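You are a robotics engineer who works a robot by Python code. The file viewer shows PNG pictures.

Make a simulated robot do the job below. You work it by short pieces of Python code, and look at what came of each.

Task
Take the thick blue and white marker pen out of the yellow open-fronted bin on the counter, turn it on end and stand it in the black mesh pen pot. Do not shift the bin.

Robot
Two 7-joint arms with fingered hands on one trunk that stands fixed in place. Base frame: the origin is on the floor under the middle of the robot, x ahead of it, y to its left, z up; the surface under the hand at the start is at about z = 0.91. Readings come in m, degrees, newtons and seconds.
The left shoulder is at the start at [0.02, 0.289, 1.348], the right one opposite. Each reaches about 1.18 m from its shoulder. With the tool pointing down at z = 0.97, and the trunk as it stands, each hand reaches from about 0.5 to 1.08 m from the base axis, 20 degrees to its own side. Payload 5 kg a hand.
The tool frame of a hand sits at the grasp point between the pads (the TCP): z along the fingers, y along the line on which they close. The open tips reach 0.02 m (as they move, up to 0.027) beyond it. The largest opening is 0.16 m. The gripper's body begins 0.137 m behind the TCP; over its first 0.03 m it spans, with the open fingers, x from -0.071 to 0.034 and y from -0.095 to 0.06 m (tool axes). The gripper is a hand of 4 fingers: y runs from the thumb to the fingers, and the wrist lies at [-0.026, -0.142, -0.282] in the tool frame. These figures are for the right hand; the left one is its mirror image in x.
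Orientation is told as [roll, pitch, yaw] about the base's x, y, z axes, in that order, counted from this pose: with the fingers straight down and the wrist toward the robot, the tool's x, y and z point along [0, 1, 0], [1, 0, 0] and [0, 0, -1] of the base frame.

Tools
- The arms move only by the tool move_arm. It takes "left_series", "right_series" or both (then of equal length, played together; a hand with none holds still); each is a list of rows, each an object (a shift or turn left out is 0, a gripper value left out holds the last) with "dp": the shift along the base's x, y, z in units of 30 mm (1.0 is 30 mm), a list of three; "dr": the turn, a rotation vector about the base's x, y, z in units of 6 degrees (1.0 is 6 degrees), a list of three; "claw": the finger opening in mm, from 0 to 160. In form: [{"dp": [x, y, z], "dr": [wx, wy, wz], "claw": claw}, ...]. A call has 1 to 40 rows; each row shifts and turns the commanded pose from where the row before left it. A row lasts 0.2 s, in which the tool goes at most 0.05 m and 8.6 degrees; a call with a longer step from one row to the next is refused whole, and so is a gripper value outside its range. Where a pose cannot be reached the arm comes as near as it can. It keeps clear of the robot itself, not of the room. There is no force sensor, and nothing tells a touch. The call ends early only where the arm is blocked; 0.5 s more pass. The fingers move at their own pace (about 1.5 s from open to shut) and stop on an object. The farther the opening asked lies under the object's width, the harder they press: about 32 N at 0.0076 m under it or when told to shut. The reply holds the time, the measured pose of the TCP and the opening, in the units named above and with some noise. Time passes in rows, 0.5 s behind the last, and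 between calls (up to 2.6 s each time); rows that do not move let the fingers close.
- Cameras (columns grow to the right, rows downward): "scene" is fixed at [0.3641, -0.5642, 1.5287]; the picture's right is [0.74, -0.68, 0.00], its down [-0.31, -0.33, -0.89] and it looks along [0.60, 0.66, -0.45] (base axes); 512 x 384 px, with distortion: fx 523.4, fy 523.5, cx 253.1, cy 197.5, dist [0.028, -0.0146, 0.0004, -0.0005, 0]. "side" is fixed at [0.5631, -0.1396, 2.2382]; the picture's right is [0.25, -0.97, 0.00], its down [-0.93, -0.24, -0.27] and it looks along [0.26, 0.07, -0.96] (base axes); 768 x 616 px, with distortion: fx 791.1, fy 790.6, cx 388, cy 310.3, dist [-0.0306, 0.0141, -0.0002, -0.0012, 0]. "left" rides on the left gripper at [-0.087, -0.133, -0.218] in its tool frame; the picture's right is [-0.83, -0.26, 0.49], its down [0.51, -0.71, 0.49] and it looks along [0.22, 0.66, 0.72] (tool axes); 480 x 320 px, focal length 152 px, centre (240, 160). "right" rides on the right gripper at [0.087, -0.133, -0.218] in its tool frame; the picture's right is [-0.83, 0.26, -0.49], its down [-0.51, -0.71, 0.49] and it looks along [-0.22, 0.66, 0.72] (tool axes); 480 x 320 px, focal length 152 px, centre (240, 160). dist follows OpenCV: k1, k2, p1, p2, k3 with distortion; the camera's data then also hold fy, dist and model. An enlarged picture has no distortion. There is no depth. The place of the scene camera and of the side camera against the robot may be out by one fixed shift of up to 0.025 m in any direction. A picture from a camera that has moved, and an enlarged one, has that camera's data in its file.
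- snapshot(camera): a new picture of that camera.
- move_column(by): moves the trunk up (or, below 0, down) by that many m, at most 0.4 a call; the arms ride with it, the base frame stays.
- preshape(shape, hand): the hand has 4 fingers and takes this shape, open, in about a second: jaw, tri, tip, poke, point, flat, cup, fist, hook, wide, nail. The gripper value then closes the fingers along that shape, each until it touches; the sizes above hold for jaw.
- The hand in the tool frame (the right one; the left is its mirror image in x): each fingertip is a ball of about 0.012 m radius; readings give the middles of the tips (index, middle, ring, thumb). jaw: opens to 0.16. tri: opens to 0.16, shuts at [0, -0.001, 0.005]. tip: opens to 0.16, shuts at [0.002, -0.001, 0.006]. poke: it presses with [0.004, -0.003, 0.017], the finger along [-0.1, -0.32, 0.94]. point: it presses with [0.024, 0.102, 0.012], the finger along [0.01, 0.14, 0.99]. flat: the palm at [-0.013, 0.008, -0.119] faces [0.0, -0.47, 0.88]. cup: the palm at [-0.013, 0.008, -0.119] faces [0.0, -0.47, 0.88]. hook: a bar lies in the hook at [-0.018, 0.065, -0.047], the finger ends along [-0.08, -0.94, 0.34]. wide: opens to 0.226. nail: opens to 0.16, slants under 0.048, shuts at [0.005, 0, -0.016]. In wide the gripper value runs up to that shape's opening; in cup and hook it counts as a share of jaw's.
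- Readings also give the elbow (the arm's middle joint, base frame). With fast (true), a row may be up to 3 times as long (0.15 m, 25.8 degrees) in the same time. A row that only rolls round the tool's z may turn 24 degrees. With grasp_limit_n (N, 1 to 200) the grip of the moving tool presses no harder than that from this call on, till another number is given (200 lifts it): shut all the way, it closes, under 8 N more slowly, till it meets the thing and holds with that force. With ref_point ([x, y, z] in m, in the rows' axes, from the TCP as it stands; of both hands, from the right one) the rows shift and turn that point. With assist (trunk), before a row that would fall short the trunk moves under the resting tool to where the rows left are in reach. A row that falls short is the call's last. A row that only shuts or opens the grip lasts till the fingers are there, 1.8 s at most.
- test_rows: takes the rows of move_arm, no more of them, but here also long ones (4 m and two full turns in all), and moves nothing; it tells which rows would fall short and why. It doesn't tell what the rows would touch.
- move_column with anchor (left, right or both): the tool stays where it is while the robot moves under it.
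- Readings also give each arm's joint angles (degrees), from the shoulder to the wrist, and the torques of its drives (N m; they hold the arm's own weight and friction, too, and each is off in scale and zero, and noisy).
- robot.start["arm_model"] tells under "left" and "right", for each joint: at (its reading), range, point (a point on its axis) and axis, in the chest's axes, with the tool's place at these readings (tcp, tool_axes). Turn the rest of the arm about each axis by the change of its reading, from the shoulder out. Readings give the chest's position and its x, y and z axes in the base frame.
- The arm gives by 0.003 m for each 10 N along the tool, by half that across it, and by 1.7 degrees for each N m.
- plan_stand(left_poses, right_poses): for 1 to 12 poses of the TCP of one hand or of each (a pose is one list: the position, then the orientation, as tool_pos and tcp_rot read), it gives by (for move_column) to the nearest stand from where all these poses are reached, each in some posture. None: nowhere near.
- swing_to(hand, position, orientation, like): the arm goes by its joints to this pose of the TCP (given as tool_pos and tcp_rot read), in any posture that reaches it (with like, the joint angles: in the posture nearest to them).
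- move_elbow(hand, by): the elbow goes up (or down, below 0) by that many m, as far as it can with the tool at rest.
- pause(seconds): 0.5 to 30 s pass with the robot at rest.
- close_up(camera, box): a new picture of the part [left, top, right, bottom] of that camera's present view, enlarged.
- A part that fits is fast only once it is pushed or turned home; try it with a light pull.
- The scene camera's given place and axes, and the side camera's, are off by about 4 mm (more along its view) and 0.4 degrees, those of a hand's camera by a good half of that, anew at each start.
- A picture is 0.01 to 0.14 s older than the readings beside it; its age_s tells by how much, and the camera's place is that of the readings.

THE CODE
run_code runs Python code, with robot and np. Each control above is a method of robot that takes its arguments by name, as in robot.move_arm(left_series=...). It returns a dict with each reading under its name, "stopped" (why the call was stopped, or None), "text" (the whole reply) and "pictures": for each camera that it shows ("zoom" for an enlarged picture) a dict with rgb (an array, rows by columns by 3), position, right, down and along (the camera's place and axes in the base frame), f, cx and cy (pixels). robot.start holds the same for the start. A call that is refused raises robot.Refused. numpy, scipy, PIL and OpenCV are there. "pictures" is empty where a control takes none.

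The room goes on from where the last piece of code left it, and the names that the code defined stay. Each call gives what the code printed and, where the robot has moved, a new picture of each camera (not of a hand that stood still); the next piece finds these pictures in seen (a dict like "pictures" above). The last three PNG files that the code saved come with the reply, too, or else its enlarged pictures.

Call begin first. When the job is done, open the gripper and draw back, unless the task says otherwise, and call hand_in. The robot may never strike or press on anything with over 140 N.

Request:
begin()

```text
The code runs in /workdir/runs/start0.
time: 0.0
left_tool_pos: [0.6929, 0.1915, 1.2644]
left_tcp_rot: [0.1, 0.1, -0.1]
left_grip_width: 0.1597
left_shape: jaw
left_fingertips: [[-0.0107, 0.0913, 0.0052], [0.0192, 0.0924, 0.0052], [0.0477, 0.0932, 0.0], [-0.0004, -0.0934, 0.0026]]
left_joint angles: [163.0, -10.4, 0.8, 107.9, 17.6, -18.1, -7.9]
left_joint torques: [32.51, 4.47, -3.84, -22.18, -0.11, 4.21, 0.35]
left_elbow: [0.1815, 0.2077, 1.7589]
right_tool_pos: [0.7482, -0.3809, 1.2596]
right_tcp_rot: [0.2, 0.1, 0.0]
right_grip_width: 0.1594
right_shape: jaw
right_fingertips: [[0.011, 0.0913, 0.0053], [-0.0187, 0.0925, 0.0067], [-0.0482, 0.0928, -0.0003], [-0.0003, -0.0926, 0.0032]]
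right_joint angles: [156.4, 10.4, -5.2, 97.6, -1.2, -20.9, -10.4]
right_joint torques: [40.23, -8.29, 5.74, -20.66, 0.94, 3.98, 0.17]
right_elbow: [0.2282, -0.373, 1.739]
trunk travel left (down, up): [-0.35, 0.34]
chest position: [0.0101, -0.0016, 1.3479]
chest axes: [[1.0, 0.0, -0.0071], [0.0, 1.0, 0.0014], [0.0071, -0.0014, 1.0]]
at 0 s; pictures: scene, right, left, side
```

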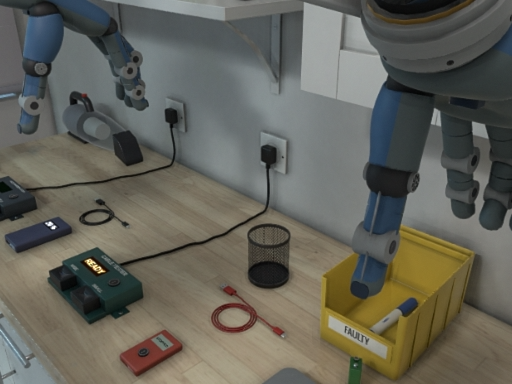

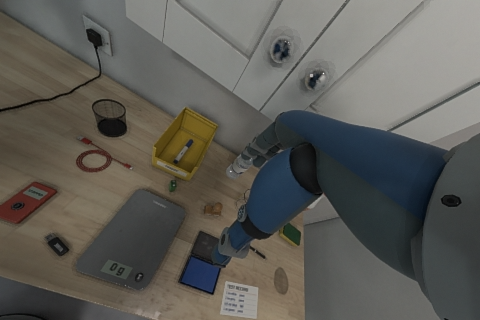

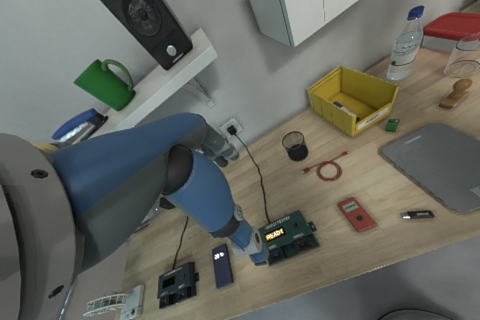

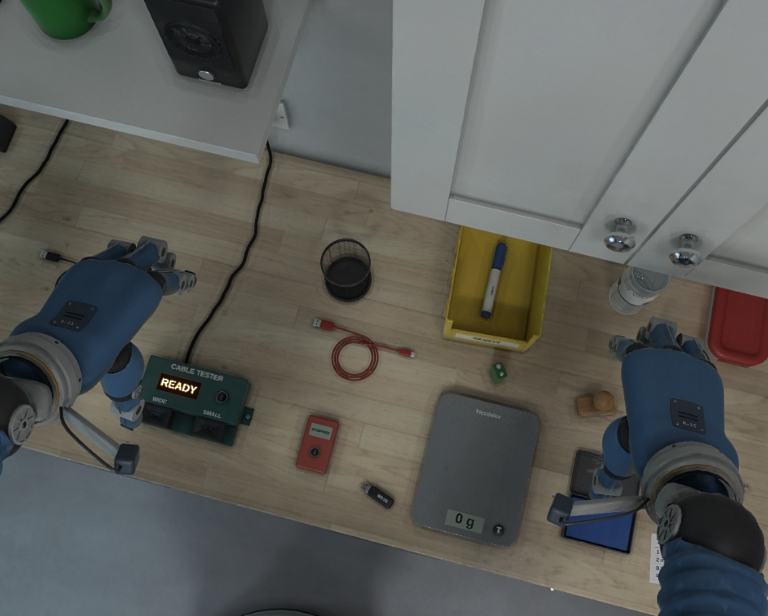

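```python
print(robot.start.keys())
for k,v in robot.start['pictures'].items():
    print(k,{a:b for a,b in v.items() if a!='rgb'})
print(robot.start['arm_model'])
a=robot.close_up(camera='side',box=[420,200,580,370])
b=robot.close_up(camera='scene',box=[300,210,490,384])
c=robot.close_up(camera='side',box=[290,220,410,320])
print({k:v for k,v in a['pictures']['zoom'].items() if k!='rgb'})
```

```text
dict_keys(['stopped', 'text', 'time', 'left_tool_pos', 'left_tcp_rot', 'left_grip_width', 'left_shape', 'left_fingertips', 'left_joint angles', 'left_joint torques', 'left_elbow', 'right_tool_pos', 'right_tcp_rot', 'right_grip_width', 'right_shape', 'right_fingertips', 'right_joint angles', 'right_joint torques', 'right_elbow', 'trunk travel left (down, up)', 'chest position', 'chest axes', 'pictures', 'arm_model'])
scene {'position': array([ 0.3641, -0.5642,  1.5287]), 'right': array([ 0.7358, -0.6772,  0.    ]), 'down': array([-0.3063, -0.3328, -0.8919]), 'along': array([ 0.604 ,  0.6562, -0.4523]), 'f': 523.4, 'cx': 253.1, 'cy': 197.5, 'fy': 523.5, 'dist': array([ 0.028 , -0.0146,  0.0004, -0.0005,  0.    ]), 'model': 'radial', 'age_s': 0.078}
right {'position': array([ 0.6156, -0.2948,  1.4766]), 'right': array([ 0.2581, -0.835 ,  0.486 ]), 'down': array([-0.711 , -0.5048, -0.4896]), 'along': array([ 0.6542, -0.2191, -0.724 ]), 'f': 152.3, 'cx': 240.0, 'cy': 160.0, 'age_s': 0.036}
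left {'position': array([0.5612, 0.1033, 1.4823]), 'right': array([-0.2591, -0.8339, -0.4873]), 'down': array([-0.7105,  0.5064, -0.4887]), 'along': array([ 0.6542,  0.2196, -0.7236]), 'f': 152.3, 'cx': 240.0, 'cy': 160.0, 'age_s': 0.033}
side {'position': array([ 0.5631, -0.1396,  2.2382]), 'right': array([ 0.2503, -0.9682,  0.    ]), 'down': array([-0.9316, -0.2408, -0.2722]), 'along': array([ 0.2635,  0.0681, -0.9623]), 'f': 791.1, 'cx': 388.0, 'cy': 310.3, 'fy': 790.6, 'dist': array([-0.0306,  0.0141, -0.0002, -0.0012,  0.    ]), 'model': 'radial', 'age_s': 0.064}
{'left': {'at': [162.99, -10.4, 0.8, 107.87, 17.64, -18.09, -7.87], 'range': [[-66.0, 170.0], [-23.0, 147.0], [-147.0, 147.0], [2.0, 144.0], [-164.0, 164.0], [-115.0, 115.0], [-172.0, 172.0]], 'point': [[0.0104, 0.2101, 0.0007], [0.0104, 0.2909, 0.0006], [0.0481, 0.2669, 0.1271], [0.1692, 0.2103, 0.4123], [0.2976, 0.2097, 0.3659], [0.5293, 0.2214, 0.2077], [0.5629, 0.2213, 0.1642]], 'axis': [[0.0, -1.0, 0.0014], [-0.9583, 0.0004, 0.2857], [-0.281, 0.1792, -0.9428], [0.0649, 0.9837, 0.1676], [-0.8251, -0.0415, 0.5634], [0.1082, -0.9904, 0.0855], [-0.6122, 0.0014, 0.7907]], 'slides': [False, False, False, False, False, False, False], 'tcp': [0.6753, 0.1945, -0.0723], 'tool_axes': [[0.0001, 1.0, -0.0017], [0.9999, -0.0001, 0.013], [0.013, -0.0017, -0.9999]]}, 'right': {'at': [156.38, 10.37, -5.21, 97.58, -1.24, -20.93, -10.42], 'range': [[-66.0, 170.0], [-23.0, 147.0], [-147.0, 147.0], [2.0, 144.0], [-164.0, 164.0], [-115.0, 115.0], [-172.0, 172.0]], 'point': [[0.0104, -0.2064, 0.0013], [0.0104, -0.2872, 0.0014], [0.0624, -0.3112, 0.1227], [0.2152, -0.3703, 0.3917], [0.3449, -0.3855, 0.3518], [0.5835, -0.4039, 0.205], [0.6171, -0.404, 0.1615]], 'axis': [[0.0, -1.0, 0.0014], [0.9191, -0.0005, -0.3941], [0.3877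, -0.1788, 0.9043], [0.1541, 0.9798, 0.1276], [0.8498, -0.0655, -0.5231], [-0.1432, -0.9836, -0.1093], [0.6124, -0.0013, -0.7906]], 'slides': [False, False, False, False, False, False, False], 'tcp': [0.7296, -0.3779, -0.0751], 'tool_axes': [[0.0001, 1.0, -0.0015], [0.9999, -0.0001, 0.0133], [0.0133, -0.0015, -0.9999]]}}
{'position': array([ 0.5631, -0.1396,  2.2382]), 'right': array([ 0.2503, -0.9682,  0.    ]), 'down': array([-0.9316, -0.2408, -0.2722]), 'along': array([ 0.2635,  0.0681, -0.9623]), 'f': 2849.5, 'cx': -20.7, 'cy': 398.5, 'age_s': 0.064}
at 0 s; pictures: 002_zoom.png, 003_zoom.png, 004_zoom.png
```

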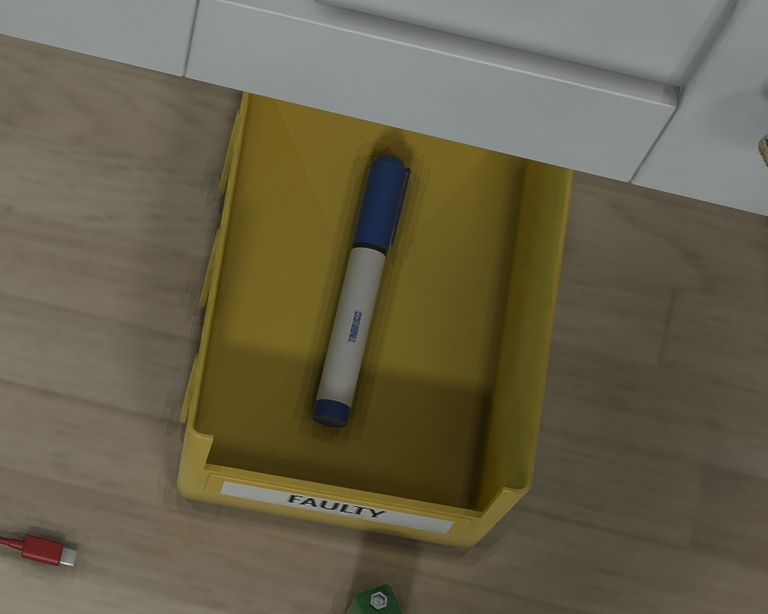

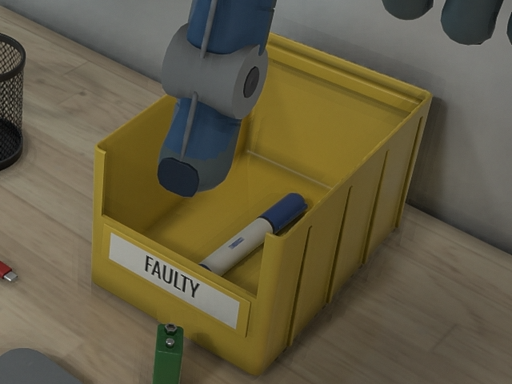

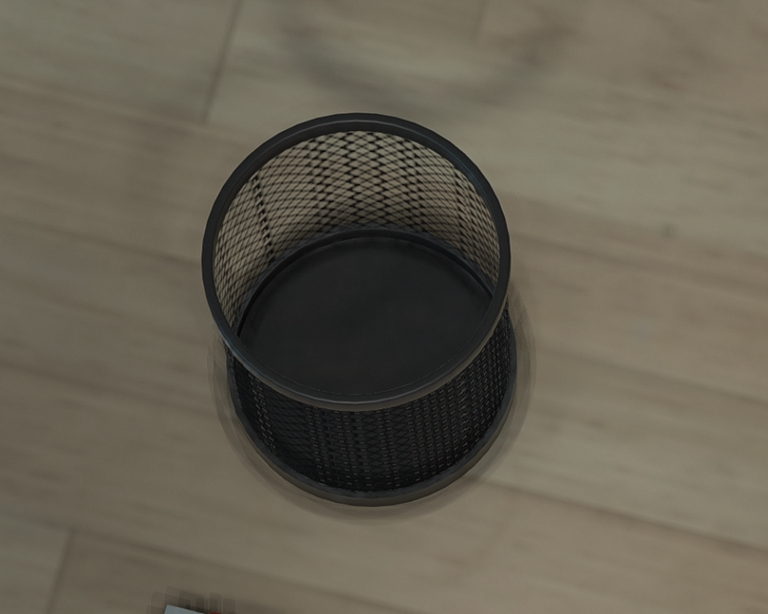

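```python
import cv2
from PIL import Image
from scipy.spatial.transform import Rotation as Rot
np.set_printoptions(precision=4,suppress=True)
def ray(p,u,v):
    f=p['f']; fy=p.get('fy',f)
    if p.get('dist') is not None:
        K=np.array([[f,0,p['cx']],[0,fy,p['cy']],[0,0,1.]])
        x,y=cv2.undistortPoints(np.array([[[u,v]]],float),K,np.array(p['dist'],float))[0,0]
    else:
        x=(u-p['cx'])/f;y=(v-p['cy'])/fy
    d=x*np.array(p['right'])+y*np.array(p['down'])+np.array(p['along'])
    return np.array(p['position'],float),d/np.linalg.norm(d)
def onz(p,u,v,z):
    o,d=ray(p,u,v); return o+d*(z-o[2])/d[2]
def tri(*obs):
    A=np.zeros((3,3));b=np.zeros(3);rs=[]
    for p,u,v in obs:
        o,d=ray(p,u,v);M=np.eye(3)-np.outer(d,d);A+=M;b+=M@o;rs.append((o,M))
    X=np.linalg.solve(A,b)
    return X,[round(float(np.linalg.norm(M@(X-o))),4) for o,M in rs]
def proj(p,X):
    X=np.atleast_2d(X)-np.array(p['position'])
    x=X@p['right'];y=X@p['down'];z=X@p['along'];x=x/z;y=y/z
    if p.get('dist') is not None:
        k1,k2,p1,p2,k3=p['dist'];r2=x*x+y*y;s=1+k1*r2+k2*r2*r2+k3*r2**3
        x,y=x*s+2*p1*x*y+p2*(r2+2*x*x),y*s+p1*(r2+2*y*y)+2*p2*x*y
    return np.stack([p['f']*x+p['cx'],p.get('fy',p['f'])*y+p['cy']],1)
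sideZ=a['pictures']['zoom'];sceneZ=b['pictures']['zoom'];potZ=c['pictures']['zoom']
rZ=robot.close_up(camera='right',box=[130,95,250,200])['pictures']['zoom']
lZ=robot.close_up(camera='left',box=[295,55,415,145])['pictures']['zoom']
rP=robot.close_up(camera='right',box=[70,85,160,150])['pictures']['zoom']
```

```text
at 0 s; pictures: 005_zoom.png, 006_zoom.png, 007_zoom.png
```

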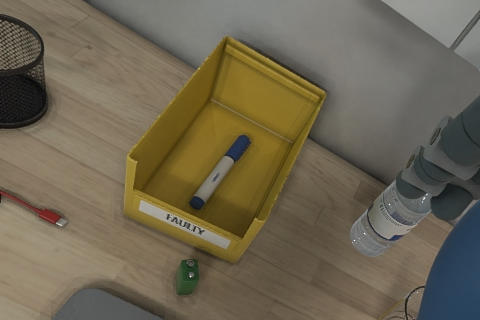

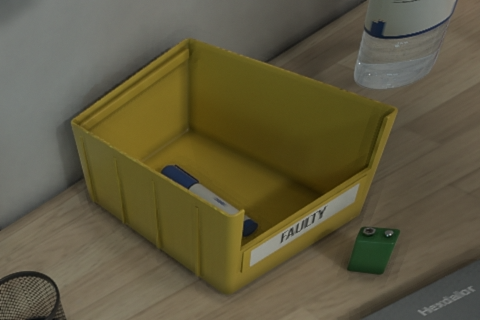

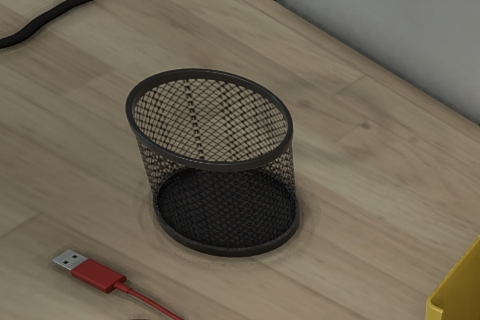

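```python
F={'FL':[(128,155),(243,211),(193,430),(97,146)],
'FR':[(262,221),(396,110),(527,489),(277,238)],
'BL':[(227,37),(71,122),None,None],
'BR':[(326,93),(190,39),None,(431,94)],
'cap':[(245,138),(165,170),(388,158),(300,199)],
'mid':[(231,158),(192,187),(369,248),(268,223)],
'end':[(195,205),(254,229),(329,420),None],
'floorBL':[(211,99),None,None,(246,151)],
'floorBR':[None,(189,130),None,None],
'batt':[(190,263),(368,231),(379,600),(171,330)],
'labelTL':[(140,200),(250,251),(224,481),(111,233)],
'labelTR':[(230,240),(360,184),(453,521),(240,303)],
}
cams=[rZ,lZ,sideZ,sceneZ]
for k,v in F.items():
    out=[k]
    for idx in ([0,1],[2,3],[0,1,2,3]):
        obs=[(cams[i],*v[i]) for i in idx if v[i]]
        if len(obs)>1: out.append(tri(*obs))
    print(out)
S=robot.start['pictures']
print('pot rim',tri((rP,209,118),(potZ,357,261),(S['scene'],269,235),(S['left'],293,139)))
print('pot rim',tri((rP,209,118),(S['left'],293,139)),tri((potZ,357,261),(S['scene'],269,235)))
print('pot bot',tri((rP,227,212),(potZ,372,366),(S['scene'],268,274)))
for u,v in [(202,261),(511,261),(357,112),(357,411)]: print(onz(potZ,u,v,1.0))
```

```text
['FL', (array([ 0.8724, -0.1583,  1.0452]), [0.0018, 0.0018]), (array([ 0.8954, -0.1475,  1.0553]), [0.0013, 0.0013]), (array([ 0.8819, -0.154 ,  1.0523]), [0.0109, 0.0142, 0.0157, 0.0107])]
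['FR', (array([ 0.8886, -0.2995,  1.0354]), [0.0003, 0.0003]), (array([ 0.9037, -0.2897,  1.0568]), [0.0037, 0.0037]), (array([ 0.8934, -0.2936,  1.0492]), [0.013, 0.0116, 0.0145, 0.0117])]
['BL', (array([ 1.1102, -0.1398,  1.032 ]), [0.0, 0.0]), (array([ 1.1102, -0.1398,  1.032 ]), [0.0, 0.0])]
['BR', (array([ 1.117 , -0.2855,  1.0348]), [0.0015, 0.0015]), (array([ 1.1058, -0.28  ,  1.0532]), [0.0075, 0.01, 0.014])]
['cap', (array([ 1.0673, -0.2191,  0.923 ]), [0.0003, 0.0003]), (array([ 1.0828, -0.2084,  0.9451]), [0.0009, 0.0009]), (array([ 1.0728, -0.2135,  0.9358]), [0.0141, 0.0127, 0.014, 0.0139])]
['mid', (array([ 1.0217, -0.2203,  0.9242]), [0.0002, 0.0002]), (array([ 1.0349, -0.2093,  0.9478]), [0.0007, 0.0007]), (array([ 1.0253, -0.2143,  0.939 ]), [0.0134, 0.0125, 0.0132, 0.0134])]
['end', (array([ 0.9275, -0.2197,  0.9272]), [0.0007, 0.0007]), (array([ 0.9423, -0.2185,  0.9159]), [0.0066, 0.0112, 0.0157])]
['floorBL', (array([ 1.0521, -0.166 ,  0.982 ]), [0.0054, 0.0054])]
['floorBR']
['batt', (array([ 0.8444, -0.2563,  0.9582]), [0.0005, 0.0005]), (array([ 0.8605, -0.2472,  0.9785]), [0.0017, 0.0017]), (array([ 0.8495, -0.2509,  0.9735]), [0.0129, 0.0112, 0.0133, 0.011])]
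['labelTL', (array([ 0.8777, -0.1756,  0.9704]), [0.0009, 0.0009]), (array([ 0.8937, -0.167 ,  0.9913]), [0.0013, 0.0013]), (array([ 0.8832, -0.1712,  0.9844]), [0.0137, 0.0111, 0.0133, 0.0121])]
['labelTR', (array([ 0.8842, -0.2801,  0.9714]), [0.0004, 0.0004]), (array([ 0.9011, -0.2705,  0.992 ]), [0.0015, 0.0015]), (array([ 0.8896, -0.2744,  0.986 ]), [0.0127, 0.0127, 0.014, 0.0119])]
pot rim (array([0.9455, 0.028 , 1.0177]), [0.0135, 0.0135, 0.0114, 0.0103])
pot rim (array([0.9352, 0.0235, 1.0128]), [0.0019, 0.0019]) (array([0.9558, 0.0336, 1.024 ]), [0.0008, 0.0008])
pot bot (array([0.9489, 0.0309, 0.9279]), [0.0189, 0.0095, 0.0104])
[0.9538 0.077  1.    ]
[ 0.9746 -0.0037  1.    ]
[1.0056 0.0479 1.    ]
[0.9234 0.0253 1.    ]
at 0 s; pictures: none, as the robot has not moved
```

```python
SH=np.array([0.015,0.010,0.021])
def fx(p):
    q=dict(p);q['position']=np.array(p['position'])-SH;return q
sc=fx(S['scene']);sd=fx(S['side'])
print('cab corner',tri((sc,301,90),(sd,391,209)),tri((sc,301,90),(sd,391,209),(S['left'],295,46),(S['right'],126,14)))
print('knob1',tri((sd,620,242),(S['right'],282,47)),'knob2',tri((sd,685,257),(S['right'],317,77)))
print('cab door bottom',tri((sd,570,250),(S['right'],233,91)))
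print('shelf',tri((sc,225,20),(sd,259,162)))
print('bottle top',tri((S['left'],416,12),(sd,650,268)), 'bottle base',onz(S['left'],399,76,0.91),onz(rZ,372,240,0.91))
print('wall',onz(sd,330,164,0.91),onz(sd,120,128,0.91))
print('counter edge',onz(sd,200,500,0.91),onz(sd,600,598,0.91))
z1=robot.close_up(camera='side',box=[540,290,768,560])
z2=robot.close_up(camera='scene',box=[0,0,180,150])
```

```text
cab corner (array([ 0.9281, -0.0539,  1.2961]), [0.0017, 0.0017]) (array([ 0.9278, -0.0528,  1.3017]), [0.006, 0.0028, 0.0018, 0.0058])
knob1 (array([ 0.9005, -0.3134,  1.4253]), [0.0016, 0.0016]) knob2 (array([ 0.9016, -0.3848,  1.4251]), [0.0007, 0.0007])
cab door bottom (array([ 0.9269, -0.2805,  1.3077]), [0.0012, 0.0012])
shelf (array([0.9113, 0.1003, 1.3815]), [0.0018, 0.0018])
bottle top (array([ 1.0027, -0.423 ,  1.1371]), [0.0027, 0.0027]) bottle base [ 1.0222 -0.4497  0.91  ] [ 1.0309 -0.4584  0.91  ]
wall [1.1469 0.1137 0.91  ] [1.1209 0.5087 0.91  ]
counter edge [0.5223 0.1566 0.91  ] [ 0.5355 -0.4961  0.91  ]
at 0 s; pictures: 008_zoom.png, 009_zoom.png
```

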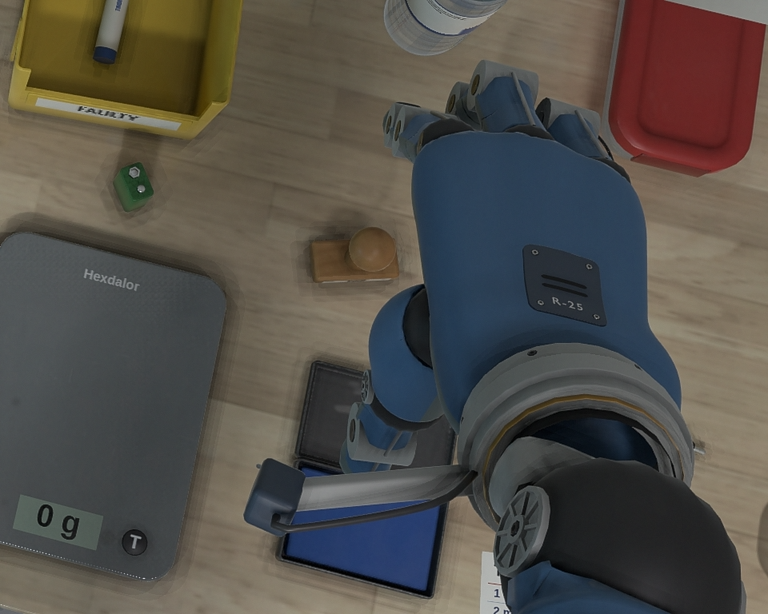

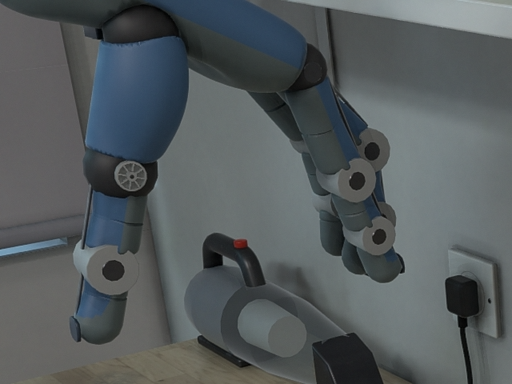

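```python
R0=np.array([[0,1,0],[1,0,0],[0,0,-1.]]).T
def rpy2R(r): return Rot.from_euler('xyz',r,degrees=True).as_matrix()@R0
def R2rpy(R): return Rot.from_matrix(R@R0.T).as_euler('xyz',degrees=True)
last=robot.start
def upd(r):
    global last
    last=r
    if r.get('stopped'): print('STOPPED',r['stopped'])
    return r
def pose(h): return np.array(last[h+'_tool_pos']),rpy2R(last[h+'_tcp_rot'])
def rows_to(p0,R0_,p1,R1,step=0.03,ang=6,claw=None,n=None):
    dp=np.array(p1)-p0; rv=Rot.from_matrix(R1@R0_.T).as_rotvec(degrees=True)
    if n is None: n=max(1,int(np.ceil(np.linalg.norm(dp)/step)),int(np.ceil(np.linalg.norm(rv)/ang)))
    row={'dp':list(map(float,dp/n/0.03)),'dr':list(map(float,rv/n/6))}
    if claw is not None: row['claw']=claw
    return [dict(row) for _ in range(n)]
def show(h):
    print(h,'t',last['time'],'pos',last[h+'_tool_pos'],'rot',last[h+'_tcp_rot'],'w',last[h+'_grip_width'],'\n q',last[h+'_joint angles'],'elbow',last[h+'_elbow'],'\n tips',last[h+'_fingertips'],'\n tq',last[h+'_joint torques'],'chest',last['chest position'])
def go(h,p,R=None,step=0.03,ang=6,claw=None,**kw):
    p0,Rc=pose(h)
    if R is None: R=Rc
    rows=rows_to(p0,Rc,p,R,step,ang,claw)
    r=upd(robot.move_arm(**{h+'_series':rows},**kw)); show(h); return r
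go('left',[0.70,0.19,1.10],rpy2R([0,0,-24]))
upd(robot.preshape(shape='tri',hand='left'))
upd(robot.move_arm(left_series=[{'claw':40}]));show('left')
sc=fx(last['pictures']['scene'])
p,R=pose('left');print(proj(sc,[p,p-0.28*R[:,2]]))
triZ=robot.close_up(camera='scene',box=[0,0,240,200])['pictures']['zoom']; triP=pose('left')
upd(robot.preshape(shape='tip',hand='left'))
upd(robot.move_arm(left_series=[{'claw':40}]));show('left')
tipZ=robot.close_up(camera='scene',box=[0,0,240,200])['pictures']['zoom']
upd(robot.preshape(shape='nail',hand='left'))
upd(robot.move_arm(left_series=[{'claw':35}]));show('left')
nailZ=robot.close_up(camera='scene',box=[0,0,240,200])['pictures']['zoom']
```

```text
left t 2.6 pos [0.6997, 0.19, 1.1027] rot [0.1, 0.0, -23.8] w 0.1597 
 q [145.1, 10.9, 10.8, 110.1, 2.6, -1.6, -28.3] elbow [0.299, 0.3664, 1.6916] 
 tips [[-0.0107, 0.0913, 0.0052], [0.0192, 0.0924, 0.0052], [0.0477, 0.0932, 0.0], [-0.0004, -0.0934, 0.0026]] 
 tq [40.36, -2.95, 6.19, -17.39, -0.29, 3.49, 0.54] chest [0.0105, -0.001, 1.3474]
left t 7.3 pos [0.6972, 0.1911, 1.1028] rot [0.1, -0.1, -23.9] w 0.0402 
 q [145.3, 10.9, 10.8, 110.3, 2.6, -1.6, -28.3] elbow [0.297, 0.3685, 1.6924] 
 tips [[-0.0148, 0.0324, 0.0064], [0.0145, 0.0325, 0.0056], [0.0458, -0.0115, -0.0873], [0.0004, -0.0335, 0.004]] 
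 tq [38.57, -3.75, 8.28, -17.23, -0.09, 3.57, 0.31] chest [0.0107, -0.001, 1.3474]
Traceback (most recent call last):
  File "code5", line 27, in <module>
    sc=fx(last['pictures']['scene'])
          ~~~~~~~~~~~~~~~~^^^^^^^^^
KeyError: 'scene'
at 7 s; pictures: scene, left, side
```

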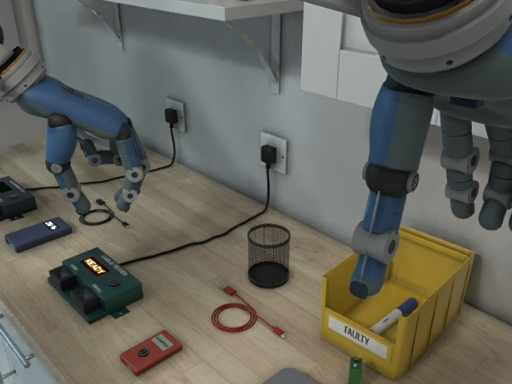

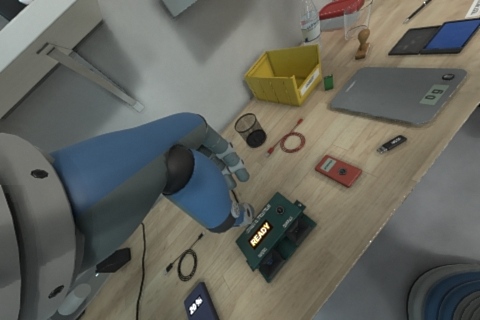

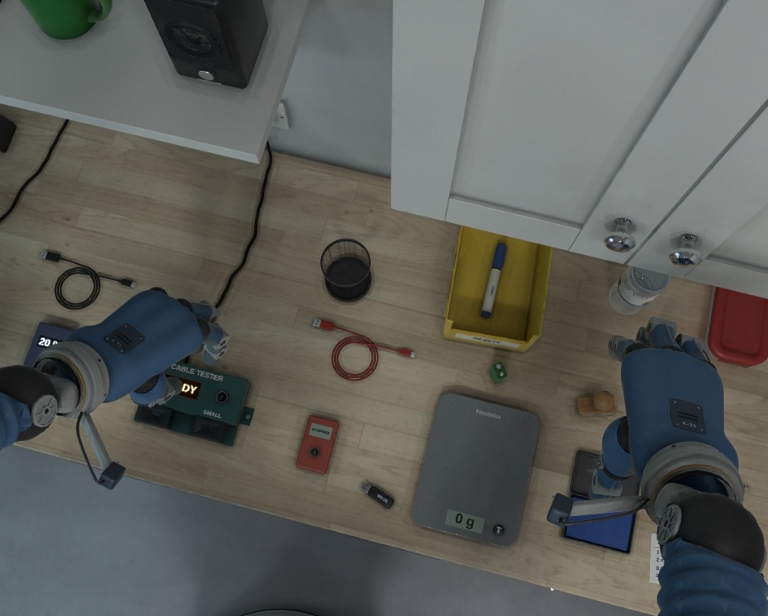

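```python
def grid(pic,P,name,plane='yz',off=0,scale=2,fixed=True):
    p,R=P; cam=fx(pic) if fixed else pic
    im=cv2.resize(pic['rgb'],None,fx=scale,fy=scale,interpolation=cv2.INTER_CUBIC).copy()
    def L(a,b,col):
        uv=(proj(cam,[p+R@np.array(a),p+R@np.array(b)])+0.5)*scale
        cv2.line(im,tuple(np.int32(uv[0])),tuple(np.int32(uv[1])),col,1,cv2.LINE_AA)
    T=(lambda a,z:[off,a,z]) if plane=='yz' else (lambda a,z:[a,off,z])
    for y in np.arange(-0.1,0.101,0.02): L(T(y,-0.2),T(y,0.02),(255,0,0) if abs(y)<1e-6 else (255,255,0))
    for z in np.arange(-0.2,0.021,0.02): L(T(-0.1,z),T(0.1,z),(255,0,0) if abs(z)<1e-6 or abs(z+.1)<1e-6 else (255,255,0))
    Image.fromarray(im).save(name)
box=[0,60,210,240]
triZ=robot.close_up(camera='scene',box=box)['pictures']['zoom']; triP=pose('left'); grid(triZ,triP,'tri.png')
upd(robot.preshape(shape='tip',hand='left'))
upd(robot.move_arm(left_series=[{'claw':40}]));show('left')
tipZ=robot.close_up(camera='scene',box=box)['pictures']['zoom'];grid(tipZ,pose('left'),'tip.png')
upd(robot.preshape(shape='nail',hand='left'))
upd(robot.move_arm(left_series=[{'claw':35}]));show('left')
nailZ=robot.close_up(camera='scene',box=box)['pictures']['zoom'];grid(nailZ,pose('left'),'nail.png')
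```

```text
left t 10.8 pos [0.6972, 0.1911, 1.1028] rot [0.2, -0.1, -23.8] w 0.0385 
 q [145.3, 10.9, 10.8, 110.3, 2.6, -1.6, -28.3] elbow [0.297, 0.3685, 1.6924] 
 tips [[-0.0017, 0.0307, 0.0061], [0.0157, -0.0065, -0.0731], [0.0458, -0.0115, -0.0873], [0.0002, -0.0333, 0.0048]] 
 tq [38.35, -3.94, 6.65, -18.56, -0.25, 3.24, 0.41] chest [0.0107, -0.001, 1.3474]
left t 14.7 pos [0.6972, 0.1911, 1.1028] rot [0.2, -0.1, -23.8] w 0.0361 
 q [145.3, 10.9, 10.8, 110.3, 2.6, -1.6, -28.3] elbow [0.297, 0.3685, 1.6924] 
 tips [[-0.0052, 0.0293, -0.0147], [0.0157, -0.0065, -0.0731], [0.046, -0.0107, -0.0865], [-0.0035, -0.0333, -0.0177]] 
 tq [38.87, -1.53, 7.59, -17.95, -0.05, 3.33, 0.41] chest [0.0107, -0.001, 1.3474]
at 15 s; pictures: scene, left, side, tri.png, tip.png, nail.png
```

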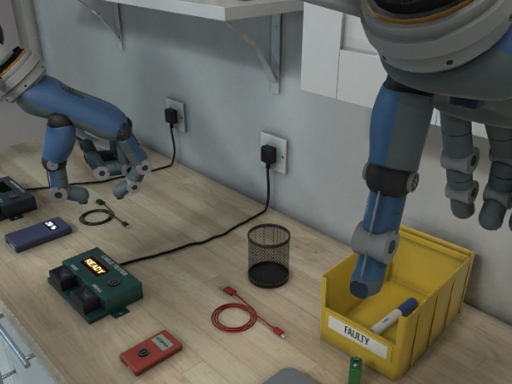

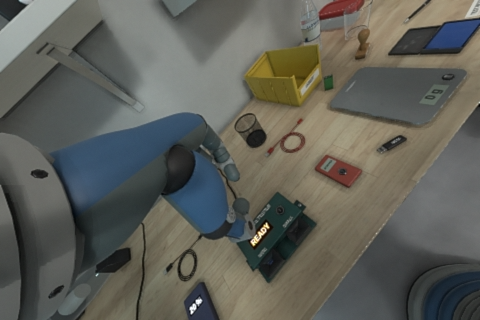

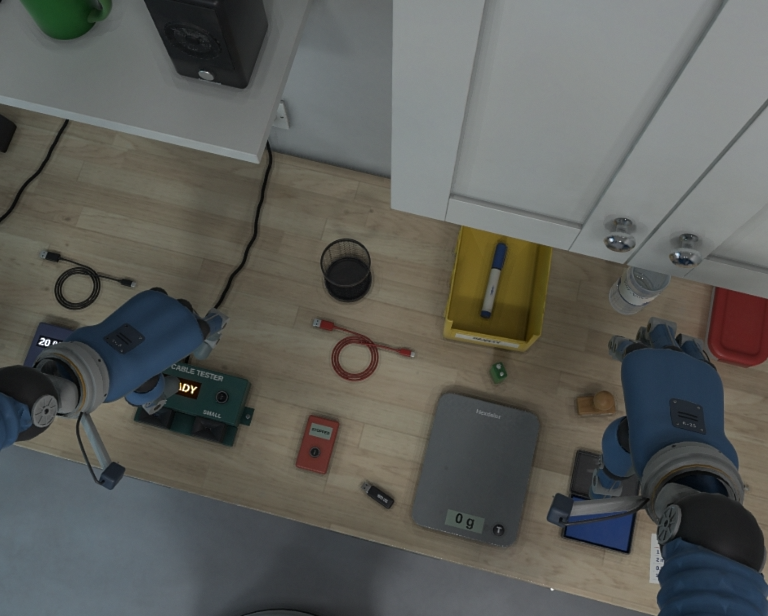

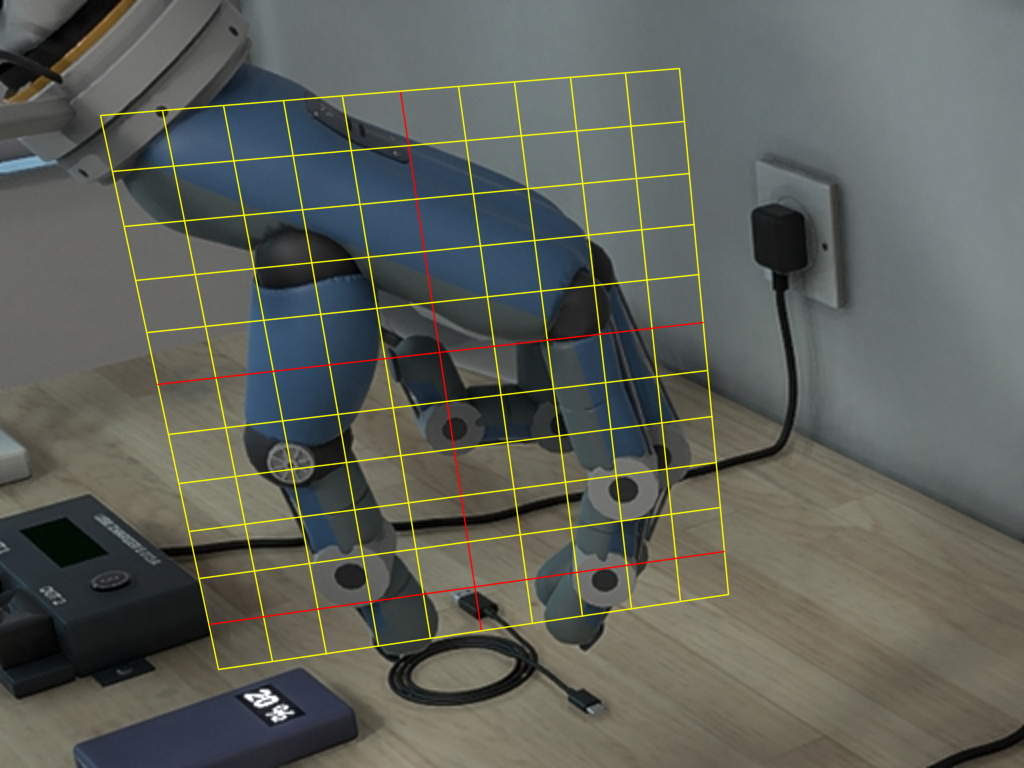

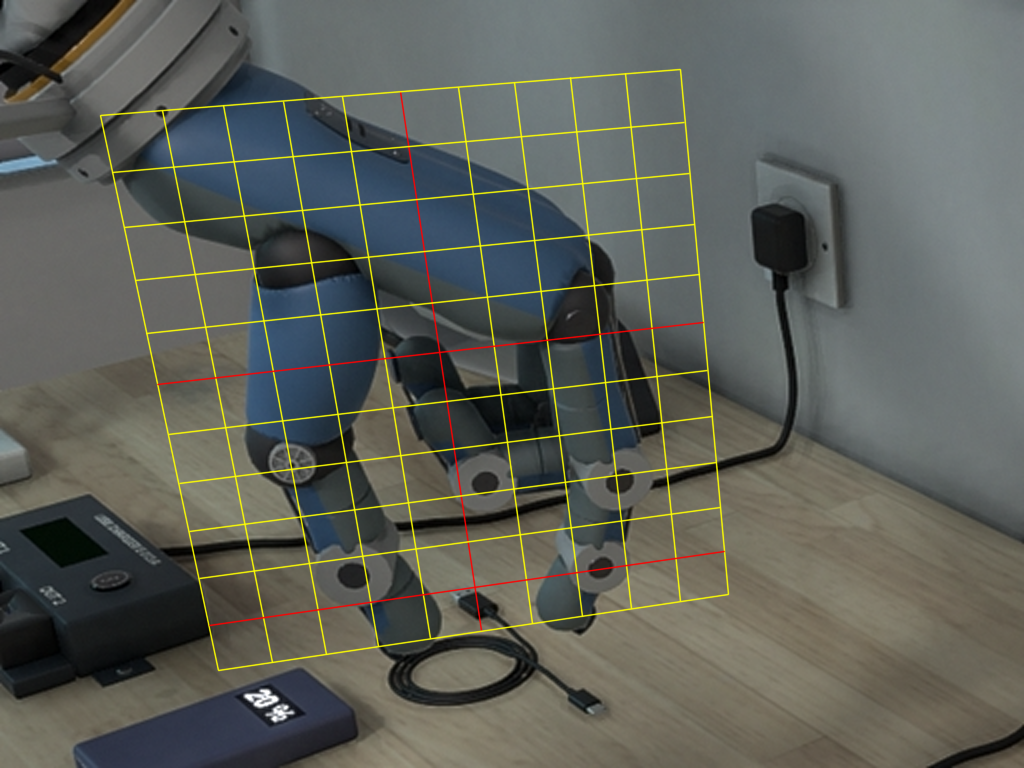

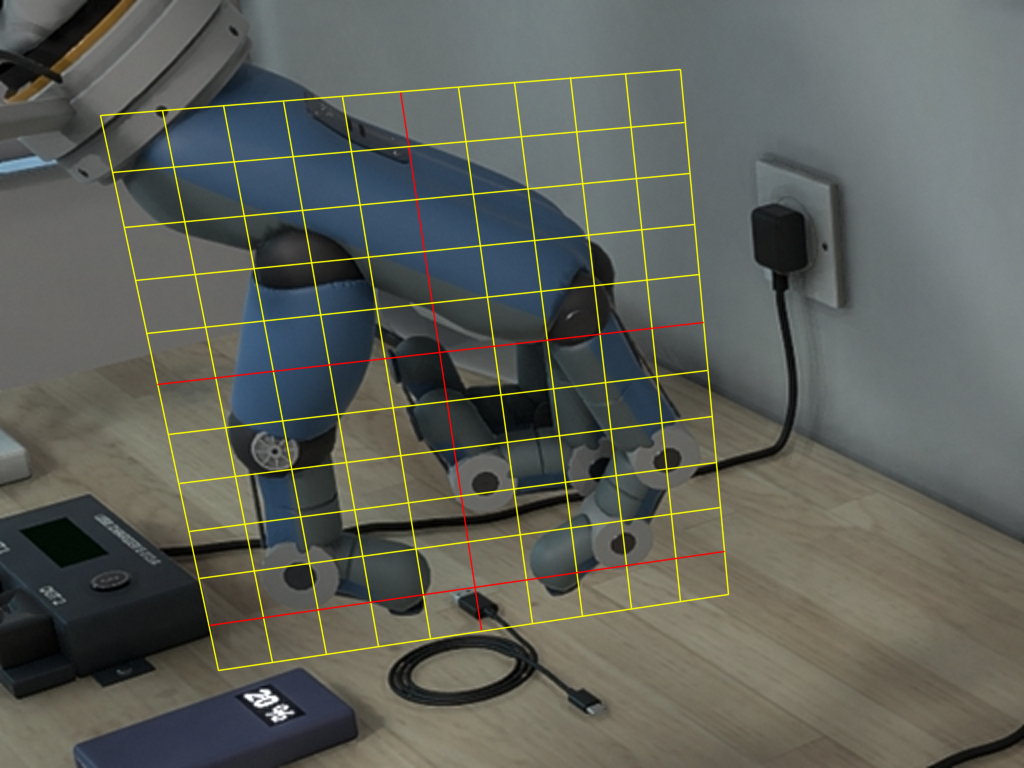

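```python
AM=robot.start['arm_model']
def FK(h,q,chest=None):
    m=AM[h]; Rr=np.eye(3); t=np.zeros(3); pts=[];axs=[]
    for i in range(7):
        P=Rr@np.array(m['point'][i])+t; ax=Rr@np.array(m['axis'][i]); ax/=np.linalg.norm(ax)
        pts.append(P);axs.append(ax)
        Q=Rot.from_rotvec(ax*np.radians(q[i]-m['at'][i])).as_matrix()
        Rr=Q@Rr; t=Q@(t-P)+P
    tcp=Rr@np.array(m['tcp'])+t; Rt=Rr@np.array(m['tool_axes']).T
    C=np.array(last['chest axes']).T; c=np.array(last['chest position']) if chest is None else np.array(chest)
    return C@tcp+c, C@Rt, np.array(pts)@C.T+c
for h in ['left','right']:
    p,R,pts=FK(h,last[h+'_joint angles']);print(p,R2rpy(R),last[h+'_tool_pos'],pts[3],pts[5])
from scipy.optimize import least_squares
def IK(h,p,R,q0,chest=None,w=0.0005):
    rg=np.array(AM[h]['range'])
    def f(q):
        pp,RR,_=FK(h,q,chest)
        return np.r_[(pp-p)*100,Rot.from_matrix(RR@R.T).as_rotvec()*30,w*(q-q0)]
    s=least_squares(f,np.clip(q0,rg[:,0]+1,rg[:,1]-1),bounds=(rg[:,0],rg[:,1]))
    return s.x,np.linalg.norm(s.fun[:6])
q0=np.array(last['right_joint angles'])
for al in [0,15,30,45]:
    for ps in [45,70]:
        R=rpy2R([-al,0,ps]);q,e=IK('right',np.array([0.955,-0.22,0.93]),R,q0);pts=FK('right',q)[2]
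        print(al,ps,q.round(0),round(e,3),'elbow',pts[3],'wrist',pts[5])
# bin walls
sZ=fx(sideZ)
for nm,uv in dict(Lo1=(241,95),Li1=(249,95),Lo2=(188,425),Li2=(196,425),Ro1=(573,172),Ro2=(531,482),Ri2=(526,478),Ri1=(567,170)).items(): print(nm,onz(sZ,*uv,1.035))
zz=robot.close_up(camera='side',box=[430,220,560,360])
```

```text
[0.691 0.192 1.109] [  0.2083  -0.5671 -23.7644] [0.6972, 0.1911, 1.1028] [0.2999 0.3684 1.6907] [0.5684 0.2738 1.3896]
[ 0.7393 -0.3793  1.2674] [-0.0089 -0.3561  0.0569] [0.7467, -0.3805, 1.2593] [ 0.228  -0.3726  1.7375] [ 0.5952 -0.4059  1.5485]
0 45 [ 85.   5.  18.   9.  14. -54. -61.] 0.109 elbow [ 0.4632 -0.3148  1.2777] wrist [ 0.8715 -0.3392  1.212 ]
0 70 [ 85.   7.  38.   9.   0. -63. -84.] 4.215 elbow [ 0.4629 -0.3229  1.2791] wrist [ 0.8709 -0.3548  1.2151]
15 45 [101.  10.  25.  49.  -9. -21. -56.] 0.0 elbow [ 0.4613 -0.3546  1.4037] wrist [ 0.8208 -0.2872  1.2092]
15 70 [ 92.   9.  28.  26.   9. -47. -94.] 0.0 elbow [ 0.4657 -0.3447  1.3305] wrist [ 0.8618 -0.3376  1.2092]
30 45 [108.   1.  10.  63. -24.   1. -33.] 0.0 elbow [ 0.4573 -0.2913  1.4528] wrist [ 0.7708 -0.2372  1.1874]
30 70 [103.  -9. -23.  56. -84.  40.  36.] 0.0 elbow [ 0.4605 -0.2294  1.4165] wrist [ 0.7953 -0.3134  1.1874]
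45 45 [107. -19. -15.  71.  -6.  18. -31.] 0.0 elbow [ 0.4384 -0.1538  1.4432] wrist [ 0.7266 -0.1929  1.1481]
45 70 [108.   4.   5.  70. -59.  23. -25.] 0.0 elbow [ 0.4566 -0.3133  1.4528] wrist [ 0.7365 -0.292   1.1481]
Lo1 [ 1.0367 -0.1435  1.035 ]
Li1 [ 1.0376 -0.1469  1.035 ]
Lo2 [ 0.8828 -0.1558  1.035 ]
Li2 [ 0.8837 -0.1591  1.035 ]
Ro1 [ 1.0379 -0.2935  1.035 ]
Ro2 [ 0.8949 -0.3036  1.035 ]
Ri2 [ 0.8961 -0.3012  1.035 ]
Ri1 [ 1.0381 -0.2907  1.035 ]
at 15 s; pictures: 022_zoom.png
```

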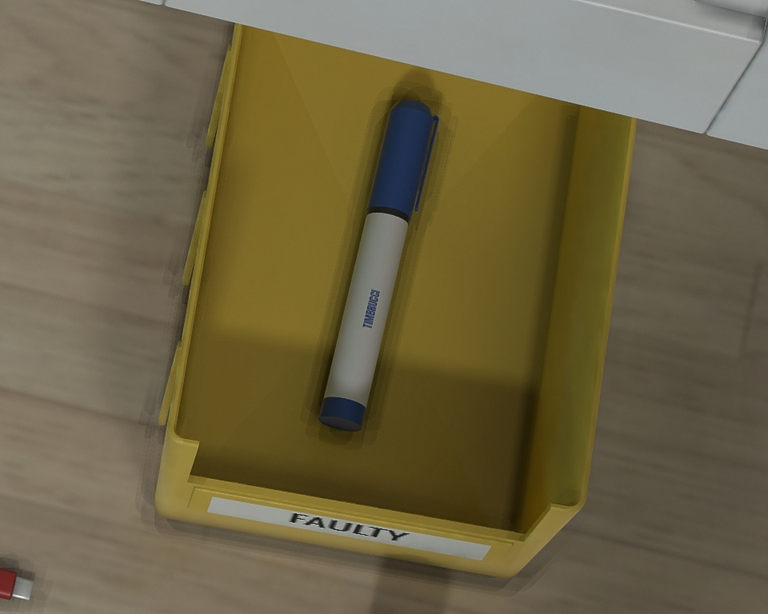

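```python
upd(robot.preshape(shape='tip',hand='right'))
upd(robot.move_arm(right_series=[{'claw':28}]))
p0,Rc=pose('right')
rows=rows_to(p0,Rc,[0.76,-0.19,1.12],rpy2R([-30,0,65]))
print(robot.test_rows(right_series=rows)['text'])
upd(robot.move_arm(right_series=rows));show('right')
```

```text
every row is in reach
right fingertips at the last pose, as now bent (base frame): [[0.772, -0.167, 1.114], [0.737, -0.185, 1.191], [0.751, -0.197, 1.218], [0.751, -0.216, 1.117]]
right t 23.0 pos [0.7599, -0.1892, 1.1192] rot [-30.1, -0.3, 65.2] w 0.0287 
 q [141.4, 17.1, 17.2, 107.8, -33.1, 3.8, -47.1] elbow [0.3165, -0.4103, 1.6625] 
 tips [[0.0023, 0.0253, 0.0062], [-0.016, -0.0056, -0.0724], [-0.045, -0.0106, -0.0875], [-0.0003, -0.0277, 0.0036]] 
 tq [43.0, -0.15, 14.12, -14.86, 0.69, 4.36, 0.4] chest [0.0109, -0.0015, 1.3469]
at 23 s; pictures: scene, right, side
```

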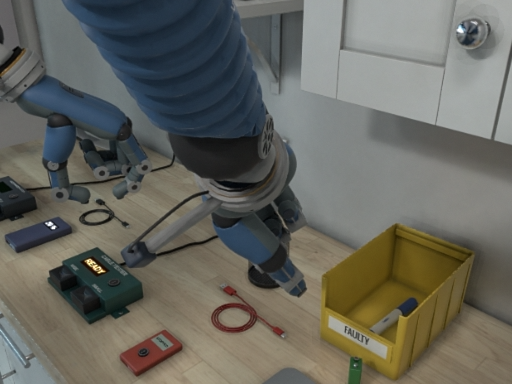

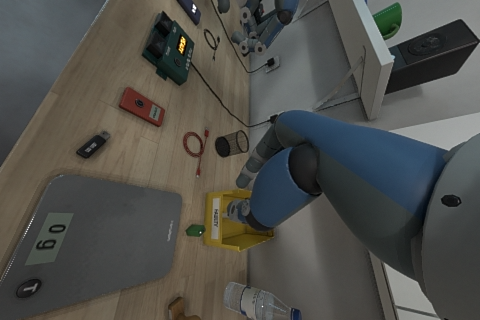

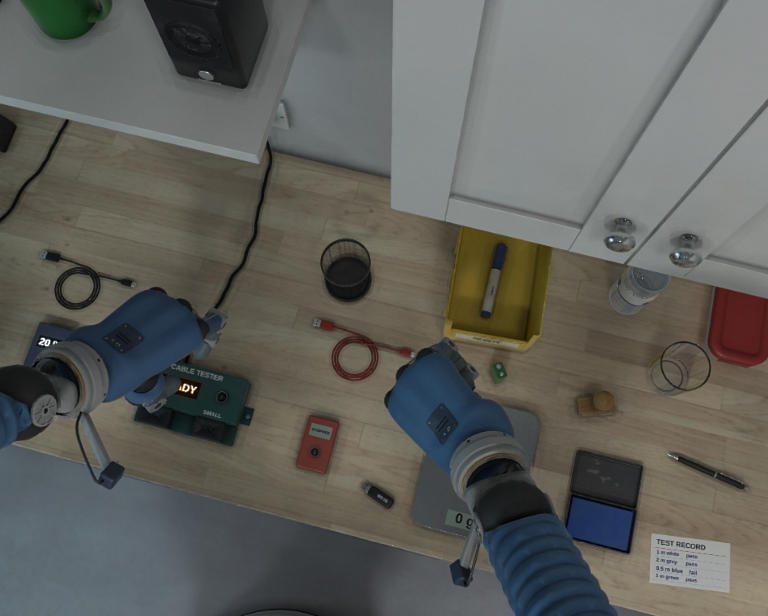

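```python
upd(robot.preshape(shape='tip',hand='left'))
upd(robot.move_arm(left_series=[{'claw':28}]))
V=[]
def zsave(cam,box,name,scale=2):
    z=robot.close_up(camera=cam,box=[int(x) for x in box])['pictures']['zoom']
    Image.fromarray(cv2.resize(z['rgb'],None,fx=scale,fy=scale,interpolation=cv2.INTER_CUBIC)).save(name)
    return z
for i,yw in enumerate([-24,-85,25]):
    go('left',[0.70,0.19,1.10],rpy2R([0,0,yw]))
    z=zsave('scene',[20,85,200,220],f'v{i}.png')
    V.append((fx(z),pose('left'),np.array(last['left_fingertips'])))
```

```text
left t 28.2 pos [0.7011, 0.1904, 1.1012] rot [-0.5, 0.2, -24.2] w 0.027 
 q [144.7, 11.5, 11.2, 109.7, 2.3, -2.3, -28.6] elbow [0.2992, 0.3709, 1.6911] 
 tips [[-0.0019, 0.0263, 0.0062], [0.0165, -0.0048, -0.0731], [0.0456, -0.0111, -0.0869], [0.0002, -0.0279, 0.0052]] 
 tq [38.26, -2.15, 6.44, -17.57, -0.12, 3.41, 0.2] chest [0.011, -0.0013, 1.3469]
left t 30.8 pos [0.6991, 0.1909, 1.0988] rot [0.1, -0.4, -85.2] w 0.027 
 q [123.2, 32.8, 39.6, 84.4, -16.5, -48.7, -76.2] elbow [0.3592, 0.5116, 1.5402] 
 tips [[-0.0019, 0.0263, 0.0062], [0.0165, -0.0048, -0.0731], [0.0456, -0.0111, -0.0869], [0.0002, -0.0279, 0.0052]] 
 tq [44.59, -6.83, 19.49, -11.47, 2.51, 1.0, 0.45] chest [0.0118, 0.0, 1.3467]
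left t 36.3 pos [0.6995, 0.1895, 1.0993] rot [0.2, 0.0, 24.9] w 0.027 
 q [148.9, -24.1, -0.3, 110.5, -27.3, -8.5, 69.2] elbow [0.2579, 0.1066, 1.6787] 
 tips [[-0.0019, 0.0263, 0.0062], [0.0165, -0.0048, -0.0731], [0.0456, -0.0111, -0.0869], [0.0002, -0.0279, 0.0052]] 
 tq [35.88, 7.96, -10.74, -14.86, -0.58, 1.96, 0.52] chest [0.0098, -0.0017, 1.3471]
at 36 s; pictures: scene, left, side, v0.png, v1.png, v2.png
```

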